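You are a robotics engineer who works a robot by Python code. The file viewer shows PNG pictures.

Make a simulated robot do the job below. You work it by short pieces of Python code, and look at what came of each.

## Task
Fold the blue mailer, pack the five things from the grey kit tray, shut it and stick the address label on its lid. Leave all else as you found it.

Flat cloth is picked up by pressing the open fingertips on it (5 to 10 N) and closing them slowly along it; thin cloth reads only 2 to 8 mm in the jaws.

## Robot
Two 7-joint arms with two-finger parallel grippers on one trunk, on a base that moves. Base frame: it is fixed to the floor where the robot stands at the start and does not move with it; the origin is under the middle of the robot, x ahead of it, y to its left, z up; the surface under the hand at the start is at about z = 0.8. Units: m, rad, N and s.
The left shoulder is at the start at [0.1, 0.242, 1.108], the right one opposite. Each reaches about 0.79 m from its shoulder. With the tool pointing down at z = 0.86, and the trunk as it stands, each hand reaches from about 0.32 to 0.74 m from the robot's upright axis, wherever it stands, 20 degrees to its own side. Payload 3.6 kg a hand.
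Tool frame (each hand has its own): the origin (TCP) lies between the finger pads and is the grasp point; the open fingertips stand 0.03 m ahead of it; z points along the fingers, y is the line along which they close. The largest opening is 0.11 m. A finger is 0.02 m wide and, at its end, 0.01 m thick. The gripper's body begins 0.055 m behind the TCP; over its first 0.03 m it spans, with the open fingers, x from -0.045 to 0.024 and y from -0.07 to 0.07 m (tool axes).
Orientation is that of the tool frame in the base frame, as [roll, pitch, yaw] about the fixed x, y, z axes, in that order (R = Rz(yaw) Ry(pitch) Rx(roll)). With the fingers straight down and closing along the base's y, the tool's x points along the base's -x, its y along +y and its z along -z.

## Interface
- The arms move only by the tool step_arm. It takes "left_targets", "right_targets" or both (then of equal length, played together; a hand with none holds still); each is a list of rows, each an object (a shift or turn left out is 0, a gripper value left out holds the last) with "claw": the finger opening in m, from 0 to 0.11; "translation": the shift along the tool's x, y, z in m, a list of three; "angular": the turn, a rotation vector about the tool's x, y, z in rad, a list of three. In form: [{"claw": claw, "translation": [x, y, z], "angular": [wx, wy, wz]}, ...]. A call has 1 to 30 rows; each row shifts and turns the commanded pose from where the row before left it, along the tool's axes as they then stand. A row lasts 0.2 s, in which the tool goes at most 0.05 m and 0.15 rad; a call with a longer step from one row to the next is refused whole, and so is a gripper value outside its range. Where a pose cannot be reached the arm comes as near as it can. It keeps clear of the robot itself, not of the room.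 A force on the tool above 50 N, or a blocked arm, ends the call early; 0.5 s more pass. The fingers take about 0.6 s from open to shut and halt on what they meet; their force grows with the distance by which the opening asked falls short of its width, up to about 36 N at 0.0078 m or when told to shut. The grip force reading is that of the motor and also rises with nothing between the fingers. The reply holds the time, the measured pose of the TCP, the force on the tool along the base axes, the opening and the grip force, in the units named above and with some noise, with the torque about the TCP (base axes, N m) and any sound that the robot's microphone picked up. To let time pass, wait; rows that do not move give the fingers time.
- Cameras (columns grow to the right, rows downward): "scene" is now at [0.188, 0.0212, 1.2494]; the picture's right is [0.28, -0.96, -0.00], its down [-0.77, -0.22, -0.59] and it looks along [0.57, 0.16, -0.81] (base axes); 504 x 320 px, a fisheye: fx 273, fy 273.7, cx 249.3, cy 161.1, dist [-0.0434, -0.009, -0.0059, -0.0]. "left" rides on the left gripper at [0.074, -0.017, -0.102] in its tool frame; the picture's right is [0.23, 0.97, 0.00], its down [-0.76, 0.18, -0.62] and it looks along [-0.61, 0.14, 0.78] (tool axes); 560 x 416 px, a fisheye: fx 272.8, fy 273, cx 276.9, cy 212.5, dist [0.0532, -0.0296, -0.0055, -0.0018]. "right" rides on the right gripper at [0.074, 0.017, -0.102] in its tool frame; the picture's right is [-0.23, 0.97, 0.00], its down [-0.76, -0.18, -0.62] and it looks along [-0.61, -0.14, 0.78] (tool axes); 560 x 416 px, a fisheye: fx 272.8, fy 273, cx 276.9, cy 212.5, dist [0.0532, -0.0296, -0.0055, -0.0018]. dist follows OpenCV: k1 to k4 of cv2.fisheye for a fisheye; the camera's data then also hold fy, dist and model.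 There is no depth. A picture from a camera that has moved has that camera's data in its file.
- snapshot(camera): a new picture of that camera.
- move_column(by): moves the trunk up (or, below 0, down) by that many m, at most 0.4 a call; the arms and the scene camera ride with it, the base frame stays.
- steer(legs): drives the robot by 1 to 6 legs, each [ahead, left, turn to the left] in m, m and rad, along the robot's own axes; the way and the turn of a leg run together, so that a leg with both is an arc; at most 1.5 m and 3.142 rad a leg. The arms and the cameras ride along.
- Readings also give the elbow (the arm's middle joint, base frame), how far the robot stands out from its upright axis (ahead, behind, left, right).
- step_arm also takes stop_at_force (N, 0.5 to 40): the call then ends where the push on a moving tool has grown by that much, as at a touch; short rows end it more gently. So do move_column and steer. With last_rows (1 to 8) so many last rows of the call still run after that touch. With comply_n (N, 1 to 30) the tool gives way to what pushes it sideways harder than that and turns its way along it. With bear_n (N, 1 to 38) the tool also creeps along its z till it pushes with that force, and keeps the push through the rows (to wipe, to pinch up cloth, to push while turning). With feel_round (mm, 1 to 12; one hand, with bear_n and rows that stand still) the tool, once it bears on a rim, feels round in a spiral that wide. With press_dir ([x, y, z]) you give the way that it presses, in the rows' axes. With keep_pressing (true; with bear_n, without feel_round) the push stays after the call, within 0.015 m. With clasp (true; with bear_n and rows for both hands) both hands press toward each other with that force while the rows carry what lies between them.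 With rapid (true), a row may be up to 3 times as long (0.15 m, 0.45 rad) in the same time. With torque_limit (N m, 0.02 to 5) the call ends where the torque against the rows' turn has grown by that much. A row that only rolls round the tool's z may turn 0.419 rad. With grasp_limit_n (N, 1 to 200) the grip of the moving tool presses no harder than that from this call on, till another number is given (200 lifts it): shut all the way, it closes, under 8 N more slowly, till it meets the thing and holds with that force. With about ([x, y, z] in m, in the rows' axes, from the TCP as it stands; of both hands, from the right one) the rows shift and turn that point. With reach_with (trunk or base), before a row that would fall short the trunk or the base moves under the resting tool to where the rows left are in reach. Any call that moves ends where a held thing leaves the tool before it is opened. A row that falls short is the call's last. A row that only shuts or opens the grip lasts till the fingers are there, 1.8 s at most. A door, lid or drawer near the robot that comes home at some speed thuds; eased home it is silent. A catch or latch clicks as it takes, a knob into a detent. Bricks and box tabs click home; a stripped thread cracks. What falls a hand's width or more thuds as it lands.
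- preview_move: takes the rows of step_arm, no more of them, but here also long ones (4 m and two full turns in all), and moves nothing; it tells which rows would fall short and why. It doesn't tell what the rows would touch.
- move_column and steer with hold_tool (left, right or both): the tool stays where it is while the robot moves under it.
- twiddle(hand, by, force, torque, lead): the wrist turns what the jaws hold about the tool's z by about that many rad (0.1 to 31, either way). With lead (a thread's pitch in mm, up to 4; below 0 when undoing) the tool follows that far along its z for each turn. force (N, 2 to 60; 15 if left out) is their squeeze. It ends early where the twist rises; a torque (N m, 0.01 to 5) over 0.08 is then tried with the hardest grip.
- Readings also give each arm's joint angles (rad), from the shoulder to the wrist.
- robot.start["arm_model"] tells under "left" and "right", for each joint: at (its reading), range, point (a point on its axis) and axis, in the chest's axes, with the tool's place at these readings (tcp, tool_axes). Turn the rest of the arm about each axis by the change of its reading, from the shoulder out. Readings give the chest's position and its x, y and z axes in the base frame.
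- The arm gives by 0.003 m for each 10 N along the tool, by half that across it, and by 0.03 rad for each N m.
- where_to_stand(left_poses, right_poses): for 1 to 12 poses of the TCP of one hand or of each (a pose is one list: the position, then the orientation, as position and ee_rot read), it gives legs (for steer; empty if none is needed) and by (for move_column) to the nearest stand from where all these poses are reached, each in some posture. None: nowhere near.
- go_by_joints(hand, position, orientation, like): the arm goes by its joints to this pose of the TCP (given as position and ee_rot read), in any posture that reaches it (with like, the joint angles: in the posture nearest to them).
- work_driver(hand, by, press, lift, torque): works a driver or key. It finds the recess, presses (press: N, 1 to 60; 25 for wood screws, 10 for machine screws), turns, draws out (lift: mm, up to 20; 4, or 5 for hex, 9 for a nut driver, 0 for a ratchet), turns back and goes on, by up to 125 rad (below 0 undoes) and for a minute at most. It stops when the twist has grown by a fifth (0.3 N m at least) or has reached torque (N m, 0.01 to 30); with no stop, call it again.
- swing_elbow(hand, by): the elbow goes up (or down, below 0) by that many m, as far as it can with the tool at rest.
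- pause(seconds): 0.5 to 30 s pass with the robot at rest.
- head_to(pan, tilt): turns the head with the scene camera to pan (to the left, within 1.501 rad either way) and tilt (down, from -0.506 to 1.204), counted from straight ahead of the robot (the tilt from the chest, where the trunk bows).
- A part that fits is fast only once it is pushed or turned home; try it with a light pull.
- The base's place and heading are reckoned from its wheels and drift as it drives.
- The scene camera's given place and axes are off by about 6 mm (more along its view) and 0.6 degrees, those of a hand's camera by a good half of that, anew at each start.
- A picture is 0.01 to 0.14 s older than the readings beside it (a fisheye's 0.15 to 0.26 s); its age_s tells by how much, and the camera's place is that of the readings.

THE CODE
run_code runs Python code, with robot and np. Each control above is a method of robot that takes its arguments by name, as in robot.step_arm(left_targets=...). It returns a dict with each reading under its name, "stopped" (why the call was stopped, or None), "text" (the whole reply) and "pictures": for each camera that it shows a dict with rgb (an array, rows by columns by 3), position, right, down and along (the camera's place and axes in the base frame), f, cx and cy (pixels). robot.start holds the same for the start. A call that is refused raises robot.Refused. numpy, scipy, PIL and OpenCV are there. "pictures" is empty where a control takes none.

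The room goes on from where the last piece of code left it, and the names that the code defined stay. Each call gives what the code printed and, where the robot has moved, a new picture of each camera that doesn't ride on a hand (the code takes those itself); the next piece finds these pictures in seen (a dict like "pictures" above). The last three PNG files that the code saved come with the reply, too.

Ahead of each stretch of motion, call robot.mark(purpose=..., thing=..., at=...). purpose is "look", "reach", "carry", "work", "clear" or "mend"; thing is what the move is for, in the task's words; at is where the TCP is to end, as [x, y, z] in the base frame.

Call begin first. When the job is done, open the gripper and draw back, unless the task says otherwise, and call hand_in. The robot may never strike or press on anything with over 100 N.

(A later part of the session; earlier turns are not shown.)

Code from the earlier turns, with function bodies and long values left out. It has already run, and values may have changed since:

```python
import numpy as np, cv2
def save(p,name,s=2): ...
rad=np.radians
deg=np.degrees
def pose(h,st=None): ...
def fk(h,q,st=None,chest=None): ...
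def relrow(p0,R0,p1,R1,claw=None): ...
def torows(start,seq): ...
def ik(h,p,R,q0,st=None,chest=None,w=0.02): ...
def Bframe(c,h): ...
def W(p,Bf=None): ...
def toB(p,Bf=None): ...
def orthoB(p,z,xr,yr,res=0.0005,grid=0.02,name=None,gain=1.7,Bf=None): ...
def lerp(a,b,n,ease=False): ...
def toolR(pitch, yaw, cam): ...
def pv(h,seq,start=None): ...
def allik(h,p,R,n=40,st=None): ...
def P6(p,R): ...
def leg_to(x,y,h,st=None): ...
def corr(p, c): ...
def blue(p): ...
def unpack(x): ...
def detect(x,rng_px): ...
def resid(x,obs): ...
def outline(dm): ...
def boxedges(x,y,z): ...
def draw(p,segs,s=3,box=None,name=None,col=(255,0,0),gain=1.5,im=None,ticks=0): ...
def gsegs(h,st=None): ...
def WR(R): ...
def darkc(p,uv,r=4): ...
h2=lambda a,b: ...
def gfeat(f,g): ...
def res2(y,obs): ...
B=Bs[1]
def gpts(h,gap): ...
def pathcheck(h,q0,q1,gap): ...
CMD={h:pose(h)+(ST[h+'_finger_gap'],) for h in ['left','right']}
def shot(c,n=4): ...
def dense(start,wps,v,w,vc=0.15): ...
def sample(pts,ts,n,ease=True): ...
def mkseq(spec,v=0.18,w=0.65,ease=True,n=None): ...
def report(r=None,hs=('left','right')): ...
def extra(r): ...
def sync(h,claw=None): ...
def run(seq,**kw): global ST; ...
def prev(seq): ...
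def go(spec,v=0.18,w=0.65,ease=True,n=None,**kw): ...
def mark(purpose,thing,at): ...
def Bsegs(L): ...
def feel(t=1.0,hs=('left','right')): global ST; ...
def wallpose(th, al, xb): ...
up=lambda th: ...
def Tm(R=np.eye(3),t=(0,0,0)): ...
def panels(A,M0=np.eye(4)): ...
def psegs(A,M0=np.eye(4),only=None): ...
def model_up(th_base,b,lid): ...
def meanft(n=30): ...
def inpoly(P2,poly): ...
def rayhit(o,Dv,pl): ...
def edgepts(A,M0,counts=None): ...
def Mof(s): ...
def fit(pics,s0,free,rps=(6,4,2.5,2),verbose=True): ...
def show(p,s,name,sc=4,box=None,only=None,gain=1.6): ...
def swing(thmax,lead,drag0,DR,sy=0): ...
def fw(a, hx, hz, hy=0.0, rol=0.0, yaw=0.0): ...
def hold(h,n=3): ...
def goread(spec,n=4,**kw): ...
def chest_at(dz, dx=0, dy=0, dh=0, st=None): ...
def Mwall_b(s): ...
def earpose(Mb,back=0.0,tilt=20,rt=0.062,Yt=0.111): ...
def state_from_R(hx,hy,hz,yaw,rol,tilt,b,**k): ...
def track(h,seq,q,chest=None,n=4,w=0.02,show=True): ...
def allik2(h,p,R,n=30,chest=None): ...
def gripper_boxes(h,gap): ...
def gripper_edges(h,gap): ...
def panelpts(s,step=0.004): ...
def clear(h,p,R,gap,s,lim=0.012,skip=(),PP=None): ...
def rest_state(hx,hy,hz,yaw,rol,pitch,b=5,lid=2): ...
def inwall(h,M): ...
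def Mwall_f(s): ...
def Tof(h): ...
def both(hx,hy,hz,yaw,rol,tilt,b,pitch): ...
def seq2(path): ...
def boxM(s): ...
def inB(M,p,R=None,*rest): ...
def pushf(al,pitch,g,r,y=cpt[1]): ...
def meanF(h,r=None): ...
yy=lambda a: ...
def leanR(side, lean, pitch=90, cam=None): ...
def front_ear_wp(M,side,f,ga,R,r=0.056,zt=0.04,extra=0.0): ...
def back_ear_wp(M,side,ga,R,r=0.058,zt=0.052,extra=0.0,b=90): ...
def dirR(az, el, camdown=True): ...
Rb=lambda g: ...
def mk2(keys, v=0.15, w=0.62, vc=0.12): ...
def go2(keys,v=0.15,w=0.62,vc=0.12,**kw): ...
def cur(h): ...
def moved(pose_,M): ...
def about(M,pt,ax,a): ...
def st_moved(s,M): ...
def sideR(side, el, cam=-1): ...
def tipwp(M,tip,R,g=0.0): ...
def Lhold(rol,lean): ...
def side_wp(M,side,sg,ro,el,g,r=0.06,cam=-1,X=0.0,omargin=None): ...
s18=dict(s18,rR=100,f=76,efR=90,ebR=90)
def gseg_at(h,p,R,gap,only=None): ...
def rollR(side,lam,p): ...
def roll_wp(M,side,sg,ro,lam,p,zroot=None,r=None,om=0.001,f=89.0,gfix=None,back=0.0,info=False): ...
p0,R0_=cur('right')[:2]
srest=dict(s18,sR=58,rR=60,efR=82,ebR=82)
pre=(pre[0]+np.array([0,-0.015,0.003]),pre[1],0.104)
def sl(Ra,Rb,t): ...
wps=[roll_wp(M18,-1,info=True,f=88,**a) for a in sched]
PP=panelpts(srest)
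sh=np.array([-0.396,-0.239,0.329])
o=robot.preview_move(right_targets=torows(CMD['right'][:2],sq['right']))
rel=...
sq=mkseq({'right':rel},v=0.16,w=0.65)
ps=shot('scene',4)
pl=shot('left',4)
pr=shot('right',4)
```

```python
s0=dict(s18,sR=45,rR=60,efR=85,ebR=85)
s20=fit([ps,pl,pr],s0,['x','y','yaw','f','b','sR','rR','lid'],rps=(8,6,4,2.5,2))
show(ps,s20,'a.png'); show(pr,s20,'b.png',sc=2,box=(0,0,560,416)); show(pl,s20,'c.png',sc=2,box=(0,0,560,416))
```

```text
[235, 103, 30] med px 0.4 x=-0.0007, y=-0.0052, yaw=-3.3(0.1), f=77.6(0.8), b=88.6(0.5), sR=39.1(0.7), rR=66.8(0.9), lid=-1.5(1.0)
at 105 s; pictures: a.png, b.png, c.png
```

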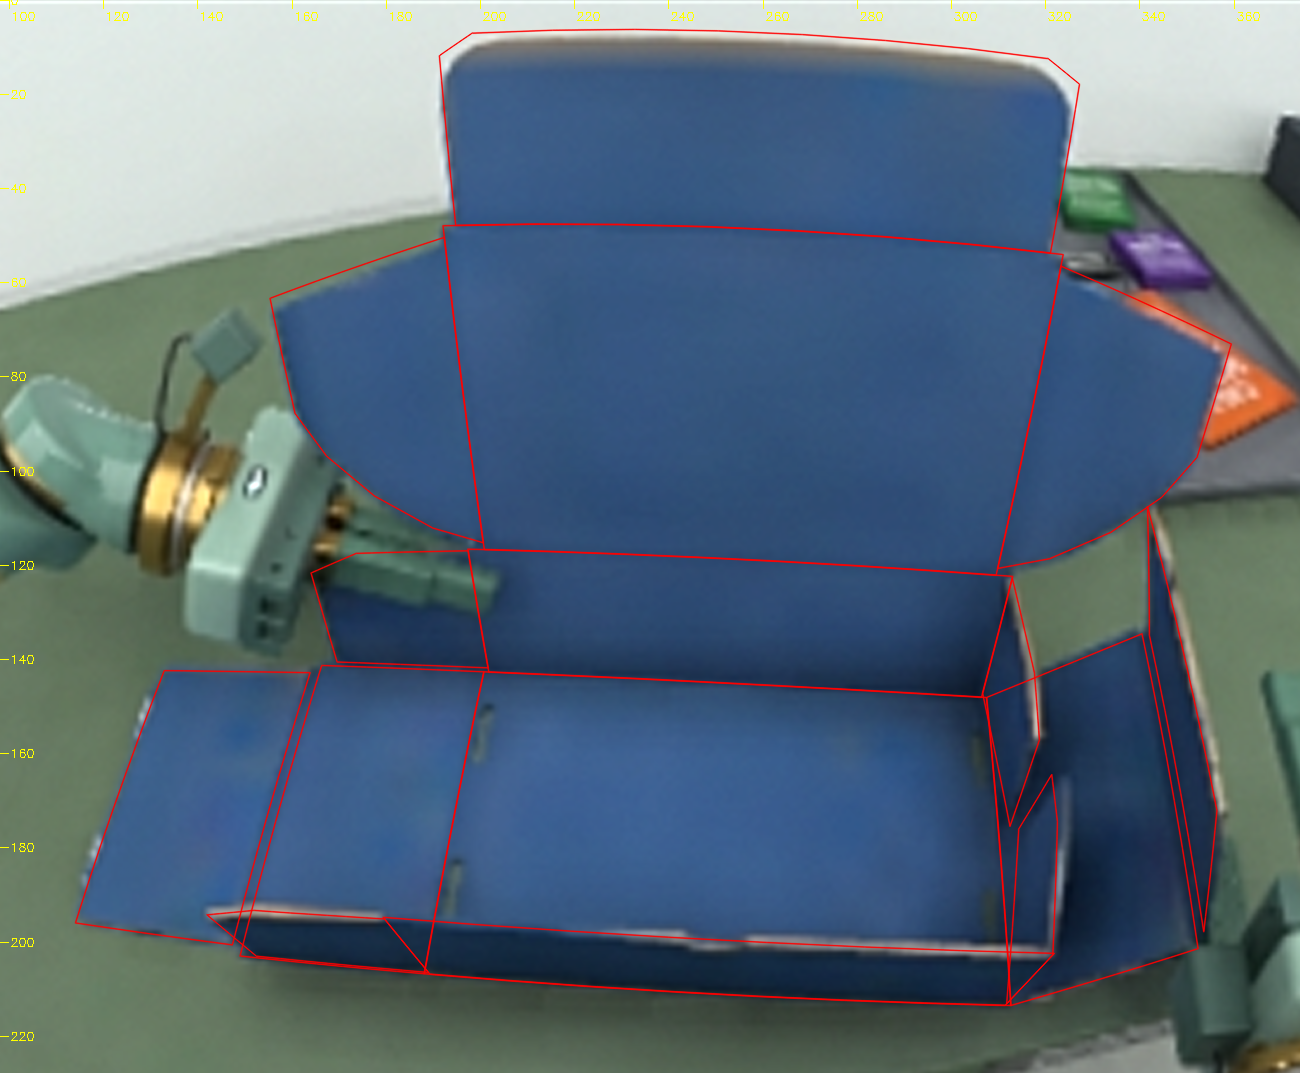

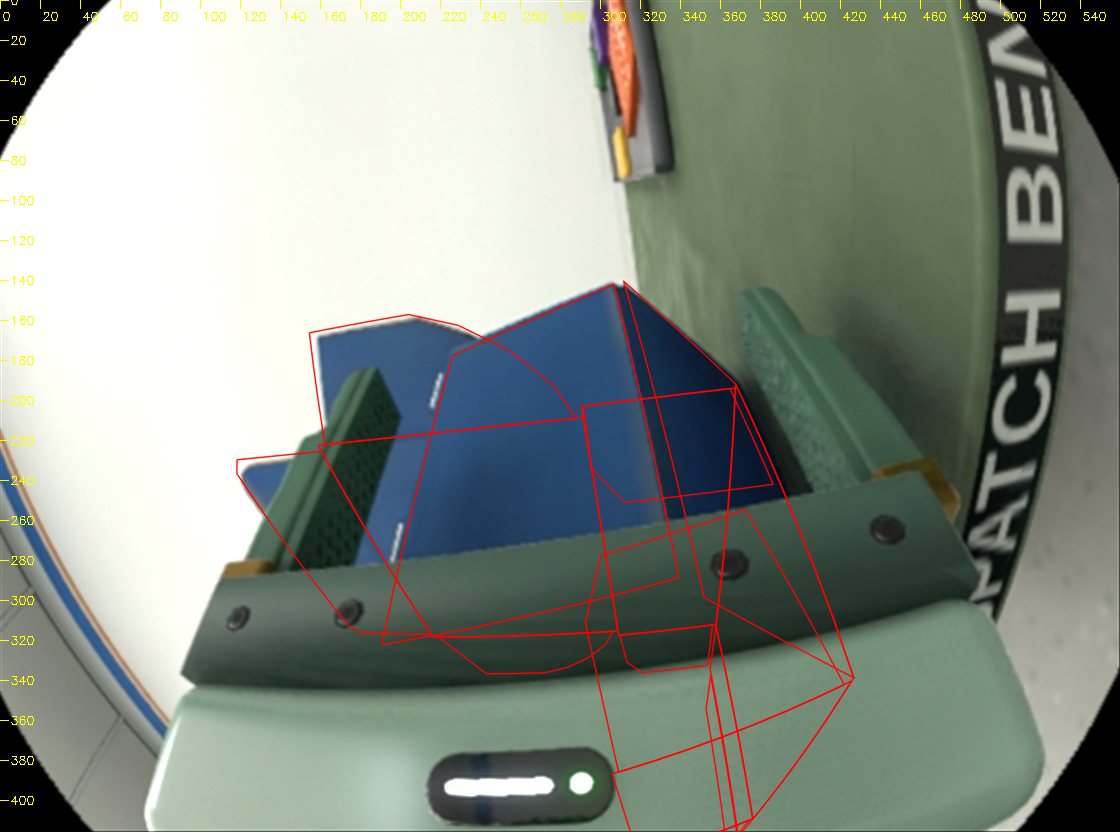

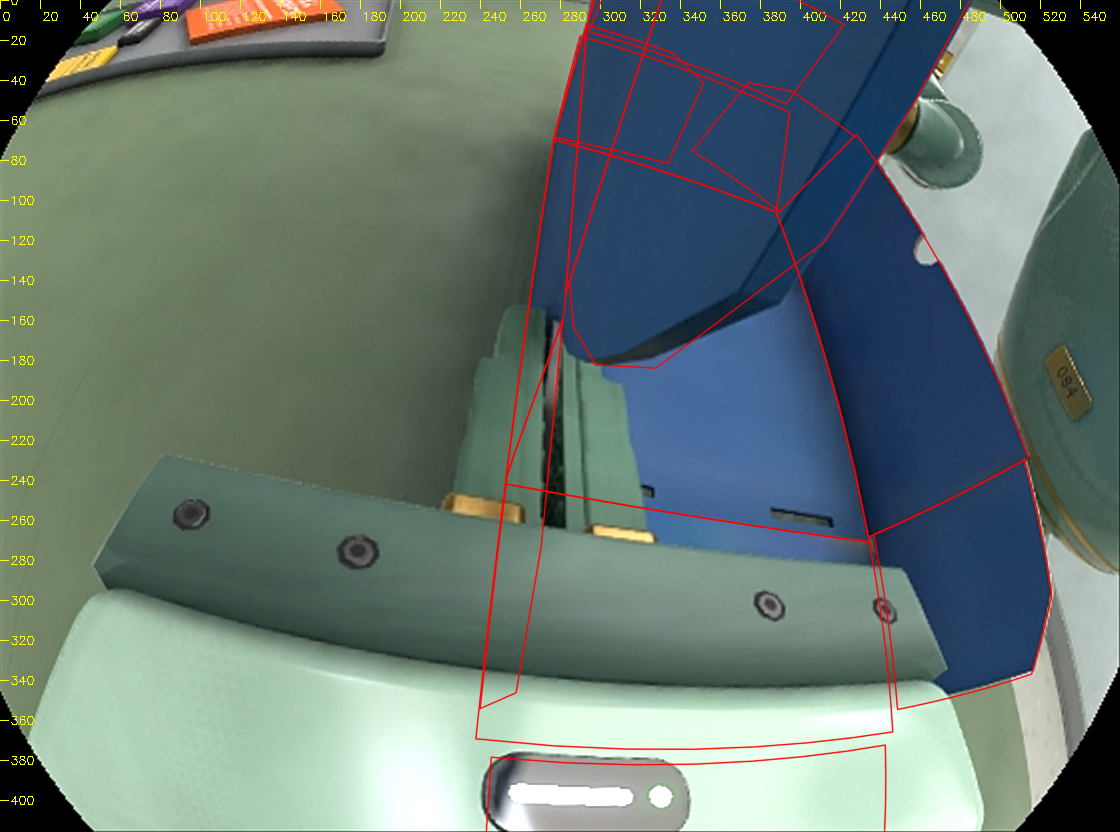

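```python
M20=boxM(s20)
def roll_h(M,side,sg,ro,p,h,r,info=False,**kw):
    ey=np.array([0,side,0.]); ez=np.array([0,0,1.]); dv=lambda a: ey*np.cos(rad(a))+ez*np.sin(rad(a))
    a=ey*0.1225+dv(sg)*h; b=ey*0.1225+dv(sg)*0.0845+dv(sg+ro/2)*0.005+dv(sg+ro)*r; d=b-a
    lam=deg(np.arctan2(d[2],-(d@ey)))
    return roll_wp(M,side,sg,ro,round(float(lam),1),p,r=r,info=info,**kw)
S1=[dict(sg=39,ro=62,p=0,h=0.052,r=0.058,om=0.003,f=77,back=0.005),
    dict(sg=48,ro=64,p=0,h=0.052,r=0.062,om=0,f=77,back=0.005),
    dict(sg=58,ro=66,p=0,h=0.052,r=0.066,om=0,f=77,back=0.004),
    dict(sg=68,ro=66,p=0,h=0.052,r=0.068,om=0,f=77,back=0.002),
    dict(sg=72,ro=66,p=0,h=0.050,r=0.066,om=0,f=84),
    dict(sg=77,ro=66,p=0,h=0.047,r=0.062,om=0,f=89)]
w1=[roll_h(M20,-1,info=True,**a) for a in S1]
for a,w_ in zip(S1,w1):
    print(clear('right',*w_,dict(s20,sR=a['sg'],rR=67,f=max(77.6,a['f']),efR=82),lim=0.004))
print(cur('right'))
prev(mkseq({'right':w1},v=0.06))
```

```text
sg39 ro62 lam101.0 p0: tcp[-0.0518 -0.1815  0.0692] g0.0895 r0.058 Xi-0.022 outer h0.049 gap0.0030 low0.008 root z0.116 corner[-0.0624  0.0013 -0.05  ] apex[ 0.0107  0.0154 -0.0302]
sg48 ro64 lam89.6 p0: tcp[-0.0518 -0.1683  0.0819] g0.0877 r0.062 Xi-0.022 outer h0.052 gap0.0000 low0.022 root z0.126 corner[-0.0483  0.0017 -0.05  ] apex[ 0.0117  0.0202 -0.0302]
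sg58 ro66 lam77.2 p0: tcp[-0.0508 -0.1512  0.0902] g0.0906 r0.066 Xi-0.021 outer h0.053 gap0.0000 low0.028 root z0.131 corner[-0.0327  0.0031 -0.051 ] apex[ 0.0125  0.0226 -0.0312]
sg68 ro66 lam66.8 p0: tcp[-0.0488 -0.1344  0.0945] g0.0926 r0.068 Xi-0.019 outer h0.052 gap0.0000 low0.033 root z0.132 corner[-0.019   0.0078 -0.053 ] apex[ 0.0128  0.0237 -0.0332]
sg72 ro66 lam64.1 p0: tcp[-0.037  -0.1283  0.0933] g0.0921 r0.066 Xi-0.007 outer h0.050 gap-0.0000 low0.033 root z0.129 corner[-0.0126  0.007  -0.055 ] apex[ 0.0136  0.0215 -0.045 ]
sg77 ro66 lam61.4 p0: tcp[-0.0298 -0.1216  0.0904] g0.0907 r0.062 Xi0.000 outer h0.047 gap0.0000 low0.032 root z0.124 corner[-0.0055  0.0067 -0.055 ] apex[ 0.0146  0.0176 -0.0522]
[]
[('tip+', 'sR', 0.0015), ('fing+', 'sR', 0.0015)]
[('tip+', 'sR', 0.0015), ('fing+', 'sR', 0.0015), ('tip-', 'rR', 0.0027), ('fing-', 'rR', 0.0026)]
[('tip+', 'sR', 0.0015), ('fing+', 'sR', 0.0015), ('tip-', 'rR', 0.0027), ('fing-', 'rR', 0.0026)]
[('tip+', 'sR', 0.0021), ('fing+', 'sR', 0.0017), ('root+', 'sR', 0.001), ('tip-', 'rR', 0.0026), ('fing-', 'rR', 0.0026), ('body', 'f', 0.0014), ('body', 'efR', 0.0016), ('bump', 'f', 0.0014)]
[('tip+', 'efR', 0.0037), ('tip+', 'sR', 0.0015), ('fing+', 'sR', 0.0014), ('root+', 'sR', -0.0006), ('tip-', 'rR', 0.0025), ('fing-', 'rR', 0.0025), ('root-', 'rR', 0.0005), ('body', 'f', 0.0014), ('body', 'efR', 0.0014), ('body', 'sR', 0.0028), ('bump', 'f', 0.0014)]
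(array([-0.058, -0.215,  0.087]), array([[-0.0603, -0.0021,  0.9982],
       [-0.9976, -0.0348, -0.0604],
       [ 0.0349, -0.9994,  0.    ]]), 0.104)
preview 11 rows: every row is in reach
at 105 s; pictures: scene
```

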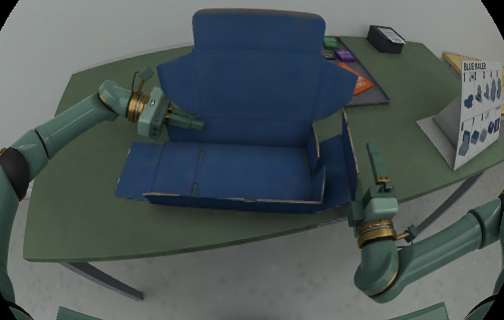

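```python
wa=inB(M20,[-0.051,-0.180,0.080],rollR(-1,90,0),0.096)
w1b=[wa+(0.09,)]+[(w_[0]+np.array([0,0,0.0015]),w_[1],w_[2],0.05) for w_ in w1[1:]]
mark('work','right side wall of the blue mailer',w1b[-1][0])
r=go({'right':w1b},v=0.06,w=0.45)
ps=shot('scene',4); pl=shot('left',4); pr=shot('right',4)
s21=fit([ps,pl,pr],dict(s20,sR=77,rR=66,f=86,efR=85),['x','y','yaw','f','b','sR','rR','lid'],rps=(8,6,4,2.5,2))
show(ps,s21,'a.png'); show(pr,s21,'b.png',sc=2,box=(0,0,560,416)); show(pl,s21,'c.png',sc=2,box=(0,0,560,416)); report()
```

```text
preview 11 rows: every row is in reach
  >> right joints allow a turn about the tool's z of: [4.014, -4.189] | stops so far: 2, the hardest at 53 N
right: B[-0.0386 -0.1248  0.0898] z[ 0.9987 -0.0502 -0.0036] err[-0.0011  0.0001 -0.0046] F[-0.1461 -0.932   0.1   ] T[-0.0157  0.0368  0.06  ] gap 0.0913 gf 0.6 q[1.206, 0.578, -1.997, 2.227, 0.175, -2.443, 0.644]
[204, 98, 34] med px 0.25 x=0.0020, y=-0.0064, yaw=-2.2(0.1), f=88.6(0.5), b=89.4(0.6), sR=75.5(0.5), rR=63.7(13.2), lid=-4.2(0.8)
left: B[0.0911 0.1271 0.0713] z[-0.0653 -0.9456 -0.3186] err[ 0.0005 -0.0011 -0.0002] F[0.6182 0.5898 5.9   ] T[0.0553 0.0997 0.08  ] gap 0.0025 gf 36.1 q[1.325, 0.637, -1.433, 1.103, -0.859, 1.304, -2.059]
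right: B[-0.0386 -0.1248  0.0898] z[ 0.9987 -0.0502 -0.0036] err[-0.0011  0.0001 -0.0046] F[-0.1461 -0.932   0.1   ] T[-0.0157  0.0368  0.06  ] gap 0.0913 gf 0.6 q[1.206, 0.578, -1.997, 2.227, 0.175, -2.443, 0.644]
at 108 s; pictures: scene, a.png, b.png, c.png
```

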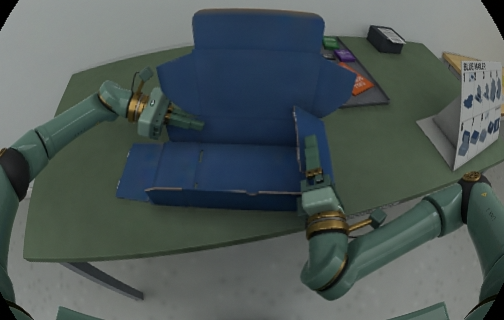

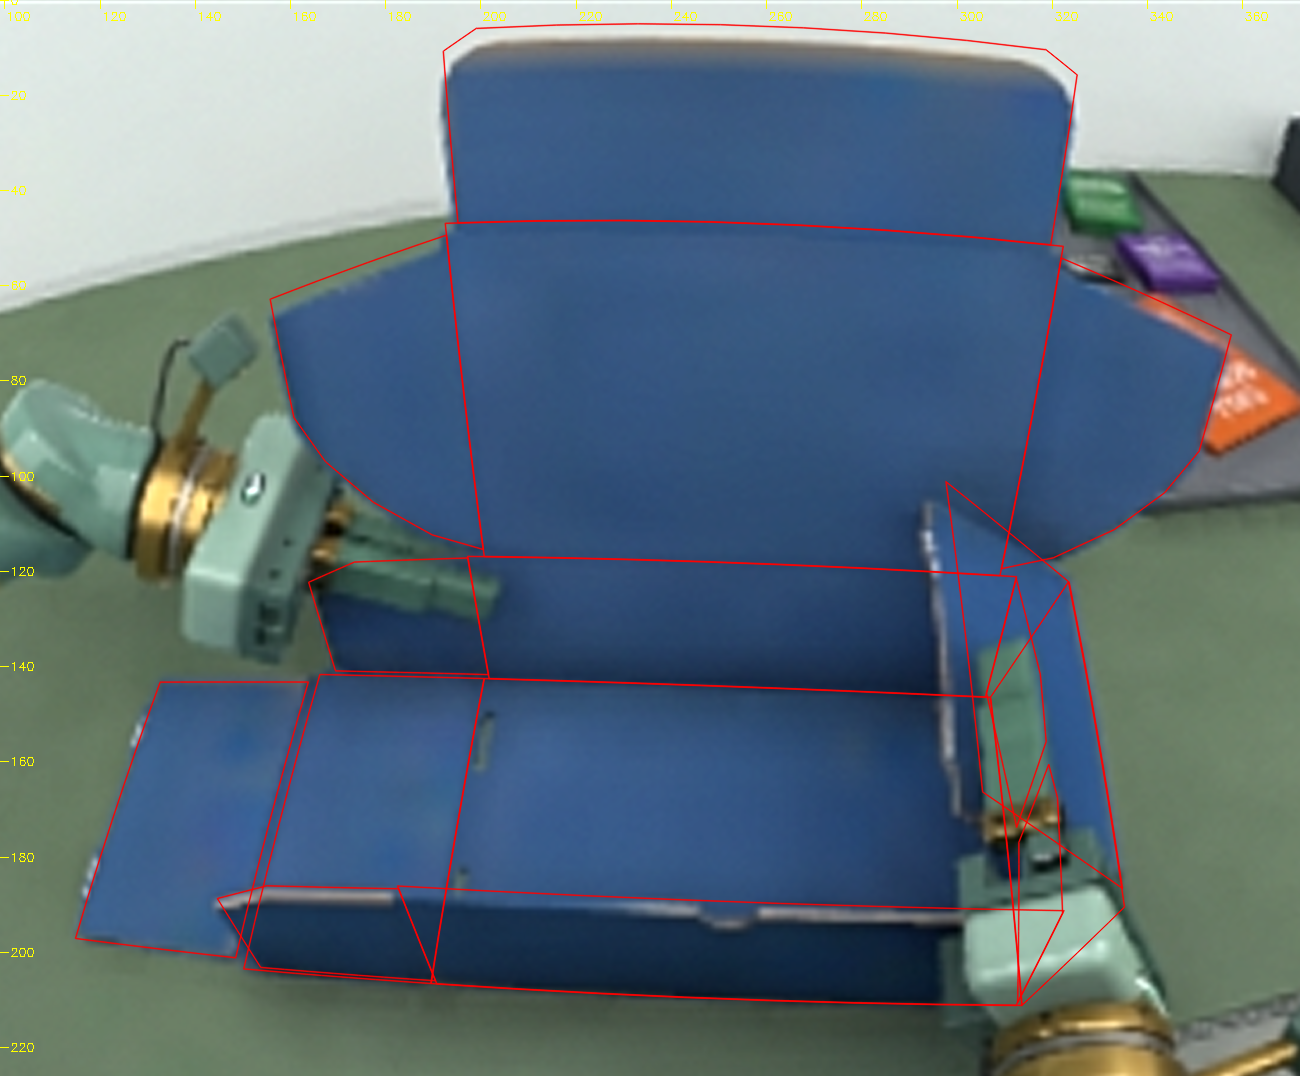

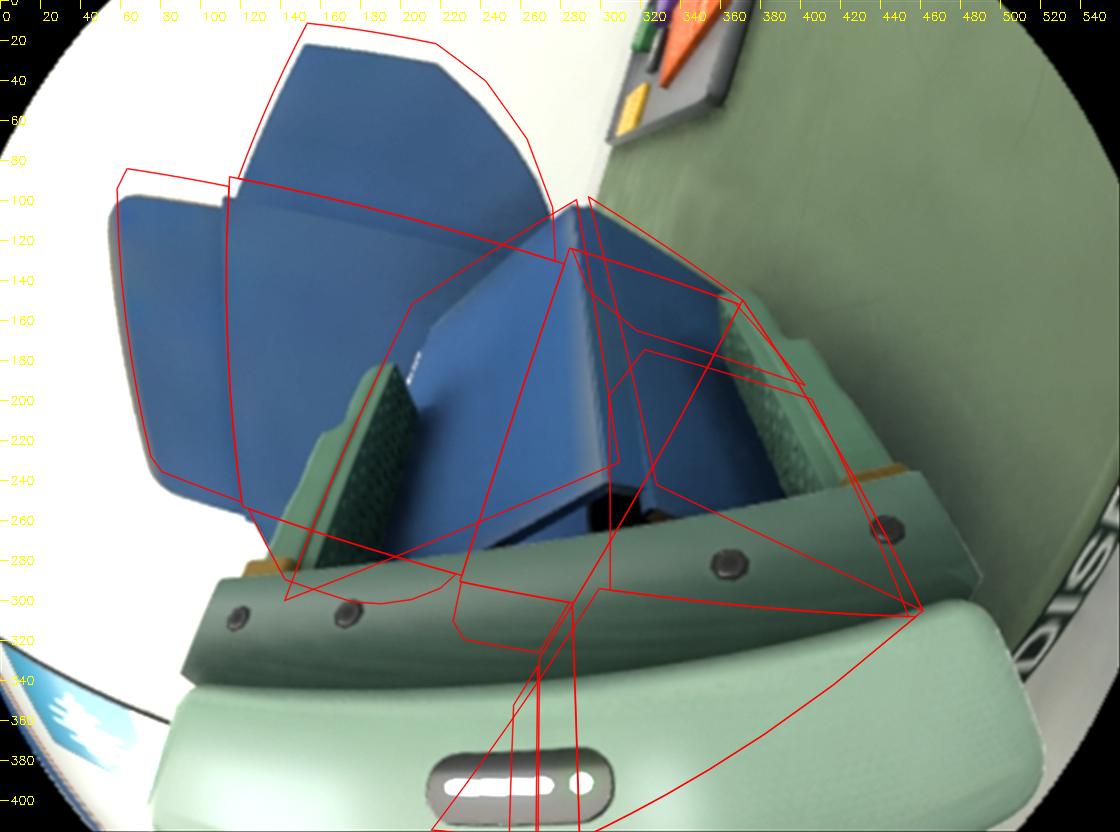

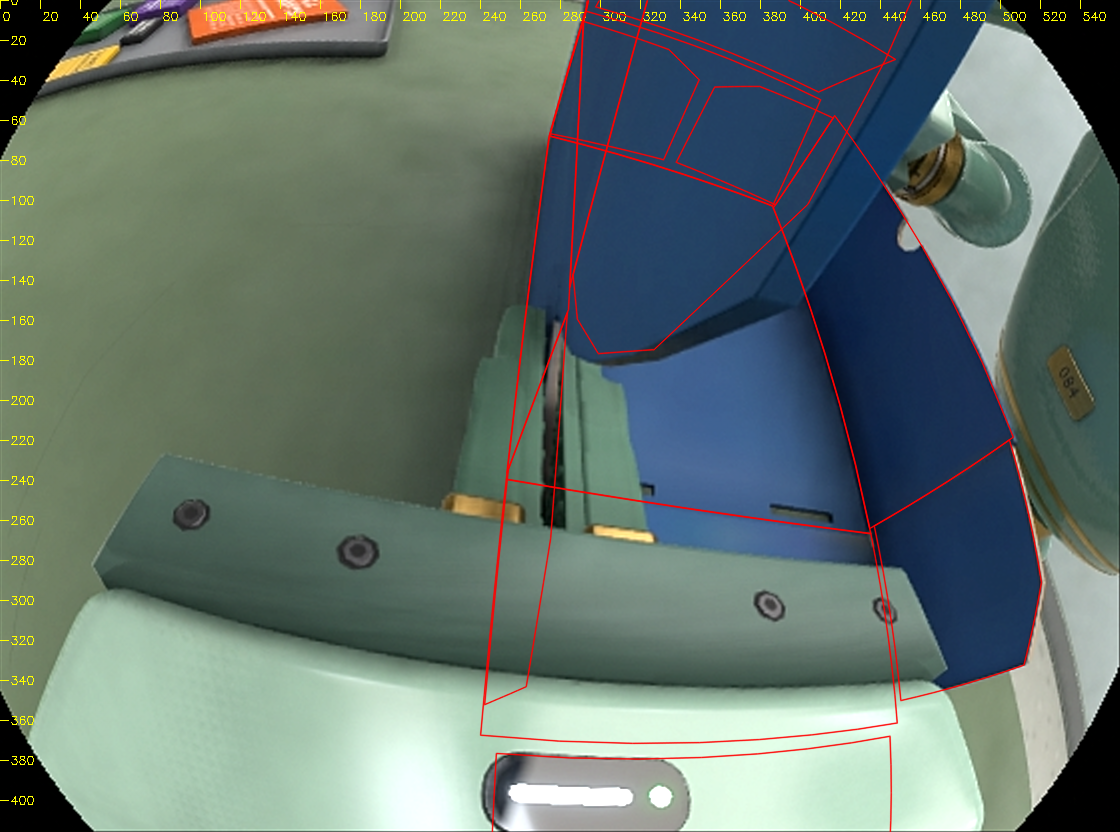

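```python
ps=shot('scene',6); pl=shot('left',6); pr=shot('right',6)
for pics in ([ps,pl,pr],[ps,pl],[pl,pr],[pr]):
    s_=fit(pics,dict(s20,sR=77,rR=68,f=86,efR=85),['x','y','yaw','f','b','sR','lid'] if len(pics)>1 else ['x','y','sR','b'],rps=(4,3,2.5,2))
s21=fit([ps,pl,pr],dict(s20,sR=77,rR=70,f=86,efR=85),['x','y','yaw','f','b','sR','lid'],rps=(4,3,2.5,2))
show(ps,s21,'a.png'); show(pr,s21,'b.png',sc=2,box=(0,0,560,416)); print(pr['position'], toB(pr['position']), pr.get('age_s'))
feel_=None
print(robot.snapshot(camera='right')['text'])
```

```text
[212, 99, 15] med px 0.26 x=0.0020, y=-0.0064, yaw=-2.3(0.1), f=88.5(0.5), b=88.6(0.4), sR=75.4(0.4), lid=0.3(0.6)
[209, 99] med px 0.23 x=0.0020, y=-0.0065, yaw=-2.2(0.1), f=88.5(0.5), b=88.8(0.4), sR=75.3(0.4), lid=-1.4(0.9)
[101, 18] med px 0.18 x=0.0020, y=-0.0068, yaw=-2.4(0.1), f=88.3(0.5), b=88.4(0.3), sR=78.7(0.6), lid=0.9(0.6)
[61] med px 0.33 x=0.0400, y=0.0027, sR=76.3(0.7), b=96.8(0.5)
[212, 99, 15] med px 0.26 x=0.0020, y=-0.0064, yaw=-2.3(0.1), f=88.5(0.5), b=88.6(0.4), sR=75.3(0.4), lid=0.3(0.6)
[0.2676 0.2693 0.9143] [-0.1437 -0.1923  0.1151] 0.25
taken
at 108 s; pictures: a.png, b.png
```

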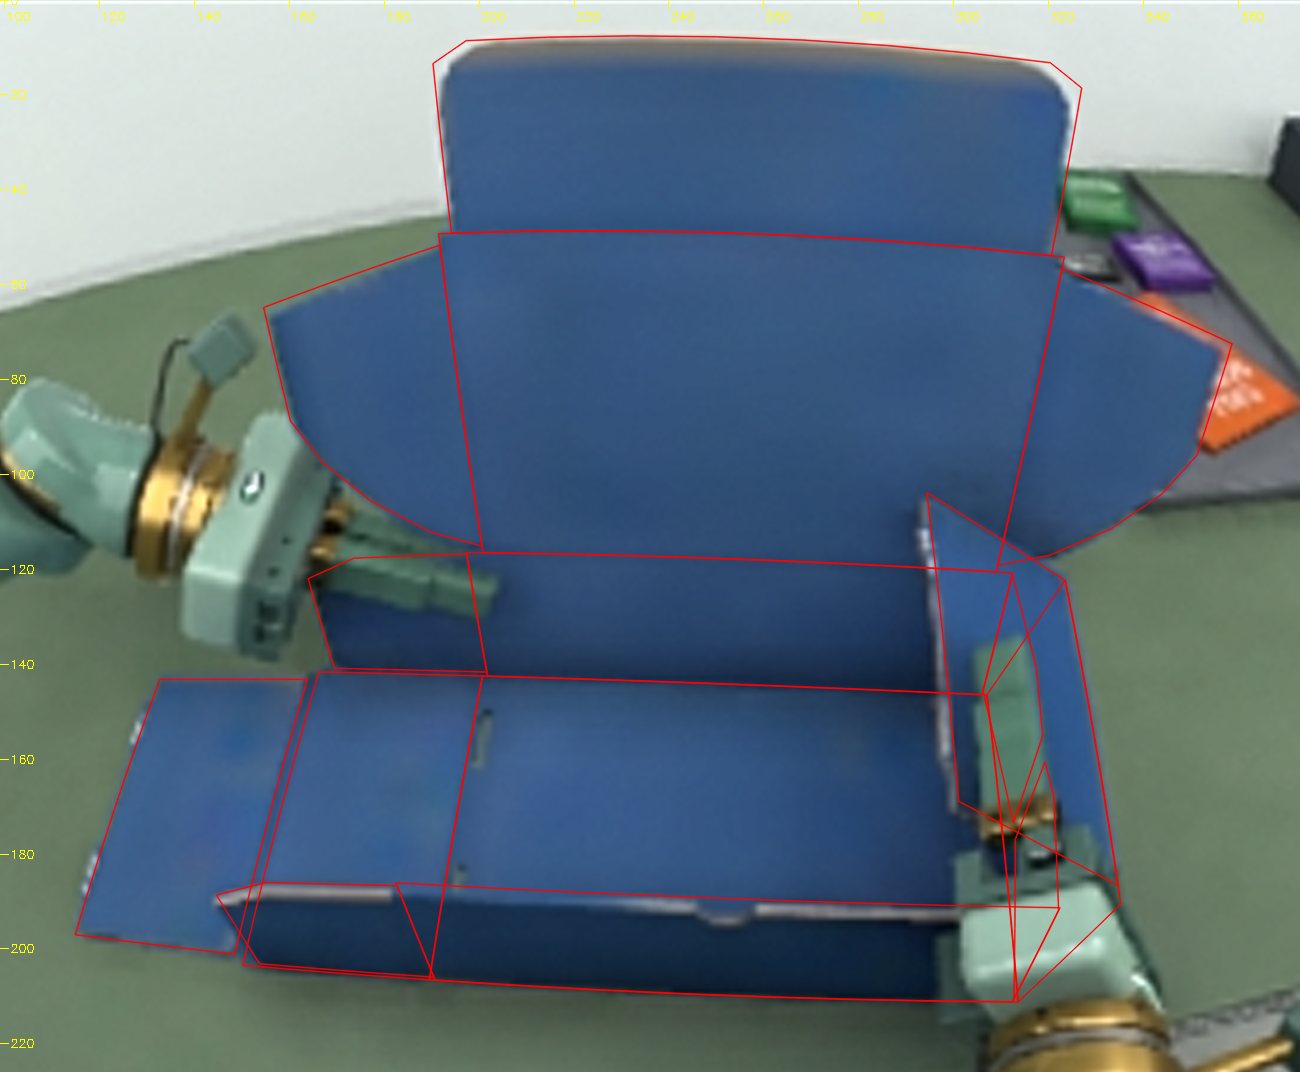

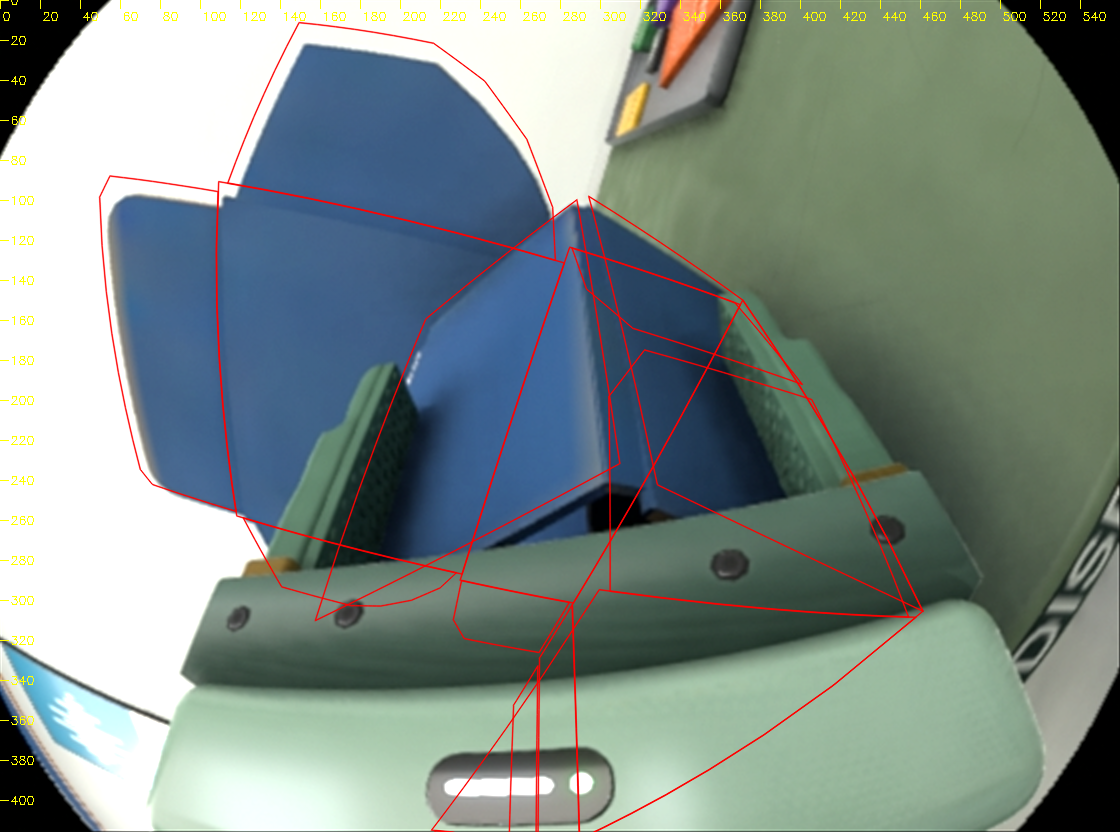

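```python
S2=[dict(sg=84,ro=67,p=2,h=0.043,r=0.057),dict(sg=90,ro=72,p=6,h=0.039,r=0.054),dict(sg=90,ro=90,p=13,h=0.037,r=0.052),dict(sg=90,ro=105,p=19,h=0.036,r=0.051),dict(sg=90,ro=120,p=25,h=0.035,r=0.051),dict(sg=90,ro=135,p=30,h=0.035,r=0.050)]
DZ=np.array([0,0,0.004])
w2=[roll_h(M20,-1,info=True,om=0.0005,f=89,**a) for a in S2]
w2=[(w_[0]+DZ,w_[1],w_[2]) for w_ in w2]
mark('work','right inner wall of the blue mailer',w2[-1][0])
r=go({'right':w2},v=0.025,w=0.3,stop_at_force=9)
report(); print(r['text'][-300:])
ps=shot('scene',4); pl=shot('left',4); pr=shot('right',4)
s22=fit([ps,pl],dict(s21,sR=90,rR=135,f=88,efR=90,ebR=90),['x','y','yaw','f','b','lid'],rps=(4,3,2.5,2))
show(ps,s22,'a.png'); save(pr,'b.png',2)
```

```text
sg84 ro67 lam56.9 p2: tcp[-0.0299 -0.1136  0.0858] g0.0897 r0.057 Xi-0.000 outer h0.043 gap0.0005 low0.029 root z0.117 corner[ 0.0014  0.0067 -0.055 ] apex[ 0.0132  0.012  -0.0526]
sg90 ro72 lam50.7 p6: tcp[-0.0307 -0.1066  0.0808] g0.0880 r0.054 Xi-0.002 outer h0.038 gap0.0005 low0.028 root z0.110 corner[ 0.0054  0.0075 -0.055 ] apex[ 0.0103  0.0081 -0.0527]
sg90 ro90 lam42.6 p13: tcp[-0.0316 -0.1068  0.0752] g0.0780 r0.052 Xi-0.005 outer h0.037 gap0.0005 low0.029 root z0.101 corner[ 0.0016  0.0051 -0.055 ] apex[ 0.0066  0.0062 -0.0533]
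sg90 ro105 lam35.8 p19: tcp[-0.0321 -0.1079  0.0713] g0.0684 r0.051 Xi-0.007 outer h0.036 gap0.0005 low0.029 root z0.096 corner[-0.0023  0.0035 -0.055 ] apex[ 0.0027  0.0052 -0.0537]
sg90 ro120 lam28.7 p25: tcp[-0.0323 -0.1093  0.0678] g0.0583 r0.051 Xi-0.009 outer h0.035 gap0.0005 low0.029 root z0.092 corner[-0.0062  0.0026 -0.055 ] apex[-0.0013  0.0048 -0.0542]
sg90 ro135 lam21.9 p30: tcp[-0.032  -0.1118  0.0654] g0.0462 r0.050 Xi-0.011 outer h0.035 gap0.0005 low0.031 root z0.089 corner[-0.0104  0.0014 -0.055 ] apex[-0.0057  0.0041 -0.0544]
preview 16 rows: every row is in reach
  >> right joints allow a turn about the tool's z of: [5.236, -3.316] | stops so far: 2, the hardest at 53 N
right: B[-0.0398 -0.116   0.0685] z[ 0.872   0.1325 -0.4712] err[-0.0007 -0.001  -0.0034] F[ 0.1041 -0.4992  1.4   ] T[ 0.0695 -0.0356 -0.01  ] gap 0.0459 gf 1.1 q[1.662, 0.578, -2.232, 2.389, 0.552, -1.946, -0.063]
left: B[0.0908 0.1272 0.0713] z[-0.0674 -0.9452 -0.3195] err[ 0.0002 -0.0011 -0.0002] F[0.7251 1.6138 5.7   ] T[0.0671 0.0721 0.02  ] gap 0.0025 gf 35.9 q[1.326, 0.635, -1.435, 1.101, -0.86, 1.307, -2.059]
right: B[-0.0398 -0.116   0.0685] z[ 0.872   0.1325 -0.4712] err[-0.0007 -0.001  -0.0034] F[ 0.1041 -0.4992  1.4   ] T[ 0.0695 -0.0356 -0.01  ] gap 0.0459 gf 1.1 q[1.662, 0.578, -2.232, 2.389, 0.552, -1.946, -0.063]
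.247, 0.516]
robot x, y, heading: [0.0288, 0.5865, -0.4]
stands out: [0.649, 0.293, 0.471, 0.467]
chest position: [0.0952, 0.556, 1.1333]
chest axes: [[0.9025, -0.3817, -0.1993], [0.3895, 0.921, -0.0001], [0.1836, -0.0776, 0.9799]]
head pan, tilt: [-0.002, 0.948]
stops so far: 2, the hardest at 53 N
[195, 98] med px 0.42 x=-0.0008, y=-0.0049, yaw=-3.2(0.1), f=90.5(0.5), b=88.4(0.4), lid=-1.3(0.9)
at 112 s; pictures: scene, a.png, b.png
```

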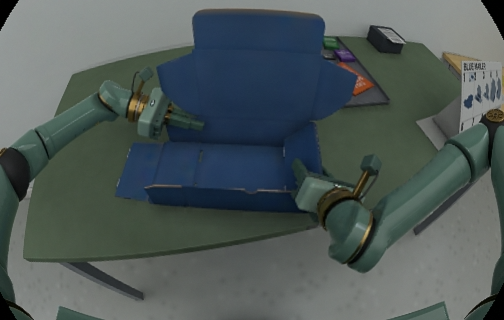

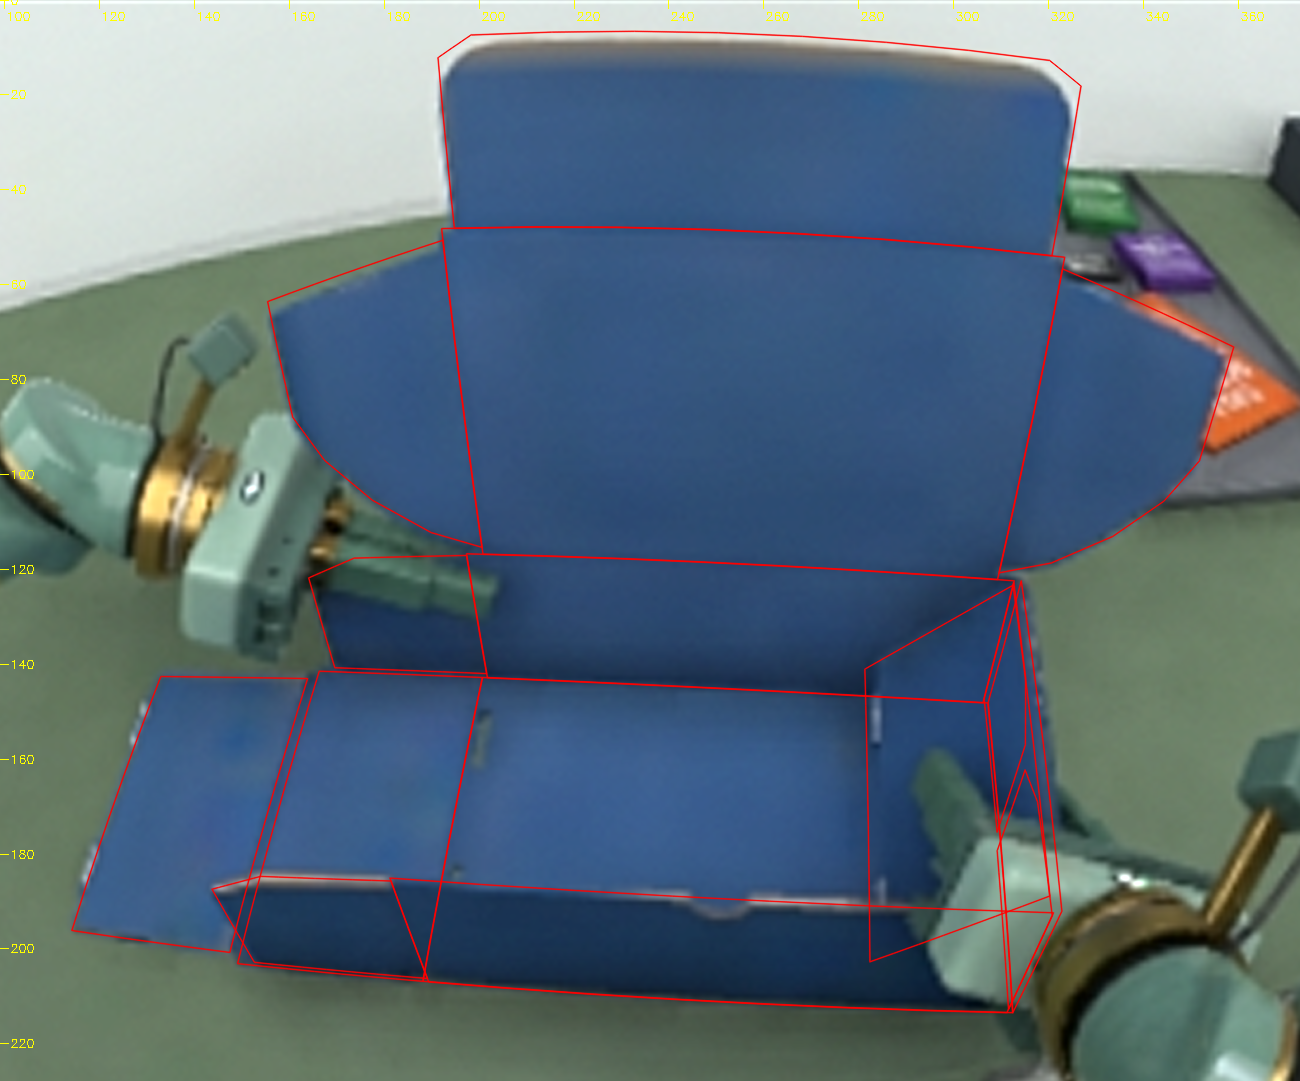

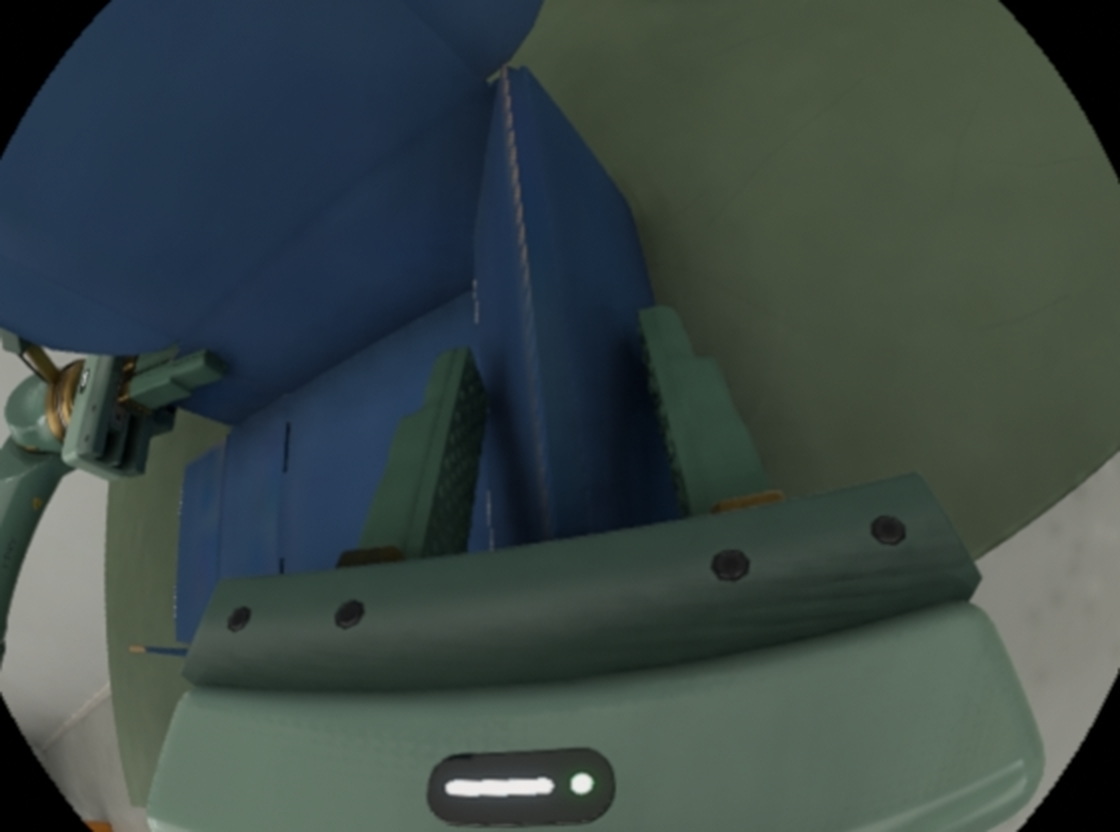

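```python
S3=[dict(sg=90,ro=150,p=35,h=0.034,r=0.050),dict(sg=90,ro=165,p=38,h=0.034,r=0.050),dict(sg=90,ro=174,p=40,h=0.0335,r=0.0505)]
w3=[roll_h(M20,-1,info=True,om=0.0005,f=89,**a) for a in S3]+[roll_wp(M20,-1,90,179.5,0,40,r=0.051,om=0.0005,f=89,info=True)]
w3=[(w_[0]+np.array([0,0.0005,0.004]),w_[1],w_[2]) for w_ in w3]
w3.append((w3[-1][0],w3[-1][1],0.0))
mark('work','right inner wall of the blue mailer',w3[-1][0])
sq=mkseq({'right':w3[:-1]},v=0.025,w=0.25)
sq['right']+= [(sq['right'][-1][0],sq['right'][-1][1],0.0)]*2
assert prev(sq)
r=run(sq,stop_at_force=10,grasp_limit_n=15)
report(); print(r['text'][-300:])
ps=shot('scene',4); pl=shot('left',4); pr=shot('right',4)
s23=fit([ps,pl],dict(s22,sR=90,rR=180),['x','y','yaw','f','b','lid'],rps=(4,3,2.5,2))
show(ps,s23,'a.png'); save(pr,'b.png',2)
```

```text
sg90 ro150 lam15.9 p35: tcp[-0.0315 -0.1149  0.0629] g0.0343 r0.050 Xi-0.013 outer h0.034 gap0.0005 low0.031 root z0.088 corner[-0.0144 -0.0003 -0.055 ] apex[-0.0099  0.0028 -0.0547]
sg90 ro165 lam9.1 p38: tcp[-0.0311 -0.118   0.0615] g0.0214 r0.050 Xi-0.014 outer h0.034 gap0.0005 low0.032 root z0.087 corner[-0.0169 -0.0013 -0.055 ] apex[-0.0128  0.0022 -0.0547]
sg90 ro174 lam5.8 p40: tcp[-0.0307 -0.1203  0.0608] g0.0136 r0.050 Xi-0.014 outer h0.033 gap0.0005 low0.032 root z0.087 corner[-0.0187 -0.0025 -0.055 ] apex[-0.0146  0.0011 -0.0547]
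sg90 ro179.5 lam0 p40: tcp[-0.0311 -0.12    0.0605] g0.0087 r0.051 Xi-0.015 outer h0.034 gap0.0005 low0.034 root z0.086 corner[-0.0181 -0.     -0.055 ] apex[-0.0143  0.0039 -0.0544]
preview 12 rows: every row is in reach
  >> right joints allow a turn about the tool's z of: [5.236, -2.967] | stops so far: 2, the hardest at 53 N
left: B[0.0909 0.1259 0.0718] z[-0.0722 -0.9458 -0.3166] err[ 0.0004 -0.0024  0.0003] F[-1.3704 -2.6499  5.4   ] T[0.0593 0.0905 0.01  ] gap 0.0025 gf 36.1 q[1.326, 0.635, -1.435, 1.105, -0.86, 1.306, -2.058]
right: B[-0.0383 -0.1236  0.0623] z[ 0.7612 -0.0437 -0.647 ] err[ 0.0004 -0.0008 -0.0047] F[0.2638 0.6561 3.    ] T[0.2929 0.027  0.14  ] gap 0.0113 gf 12.1 q[1.775, 0.487, -2.185, 2.354, 1.005, -1.97, -0.328]
[-0.247, 0.516]
robot x, y, heading: [0.0288, 0.5864, -0.4]
stands out: [0.649, 0.293, 0.47, 0.439]
chest position: [0.095, 0.5557, 1.1329]
chest axes: [[0.9025, -0.3817, -0.1996], [0.3896, 0.921, 0.0003], [0.1837, -0.078, 0.9799]]
head pan, tilt: [-0.002, 0.948]
stops so far: 2, the hardest at 53 N
[201, 97] med px 0.35 x=-0.0011, y=-0.0069, yaw=-3.0(0.1), f=90.8(0.5), b=88.6(0.4), lid=-1.5(0.9)
at 116 s; pictures: scene, a.png, b.png
```

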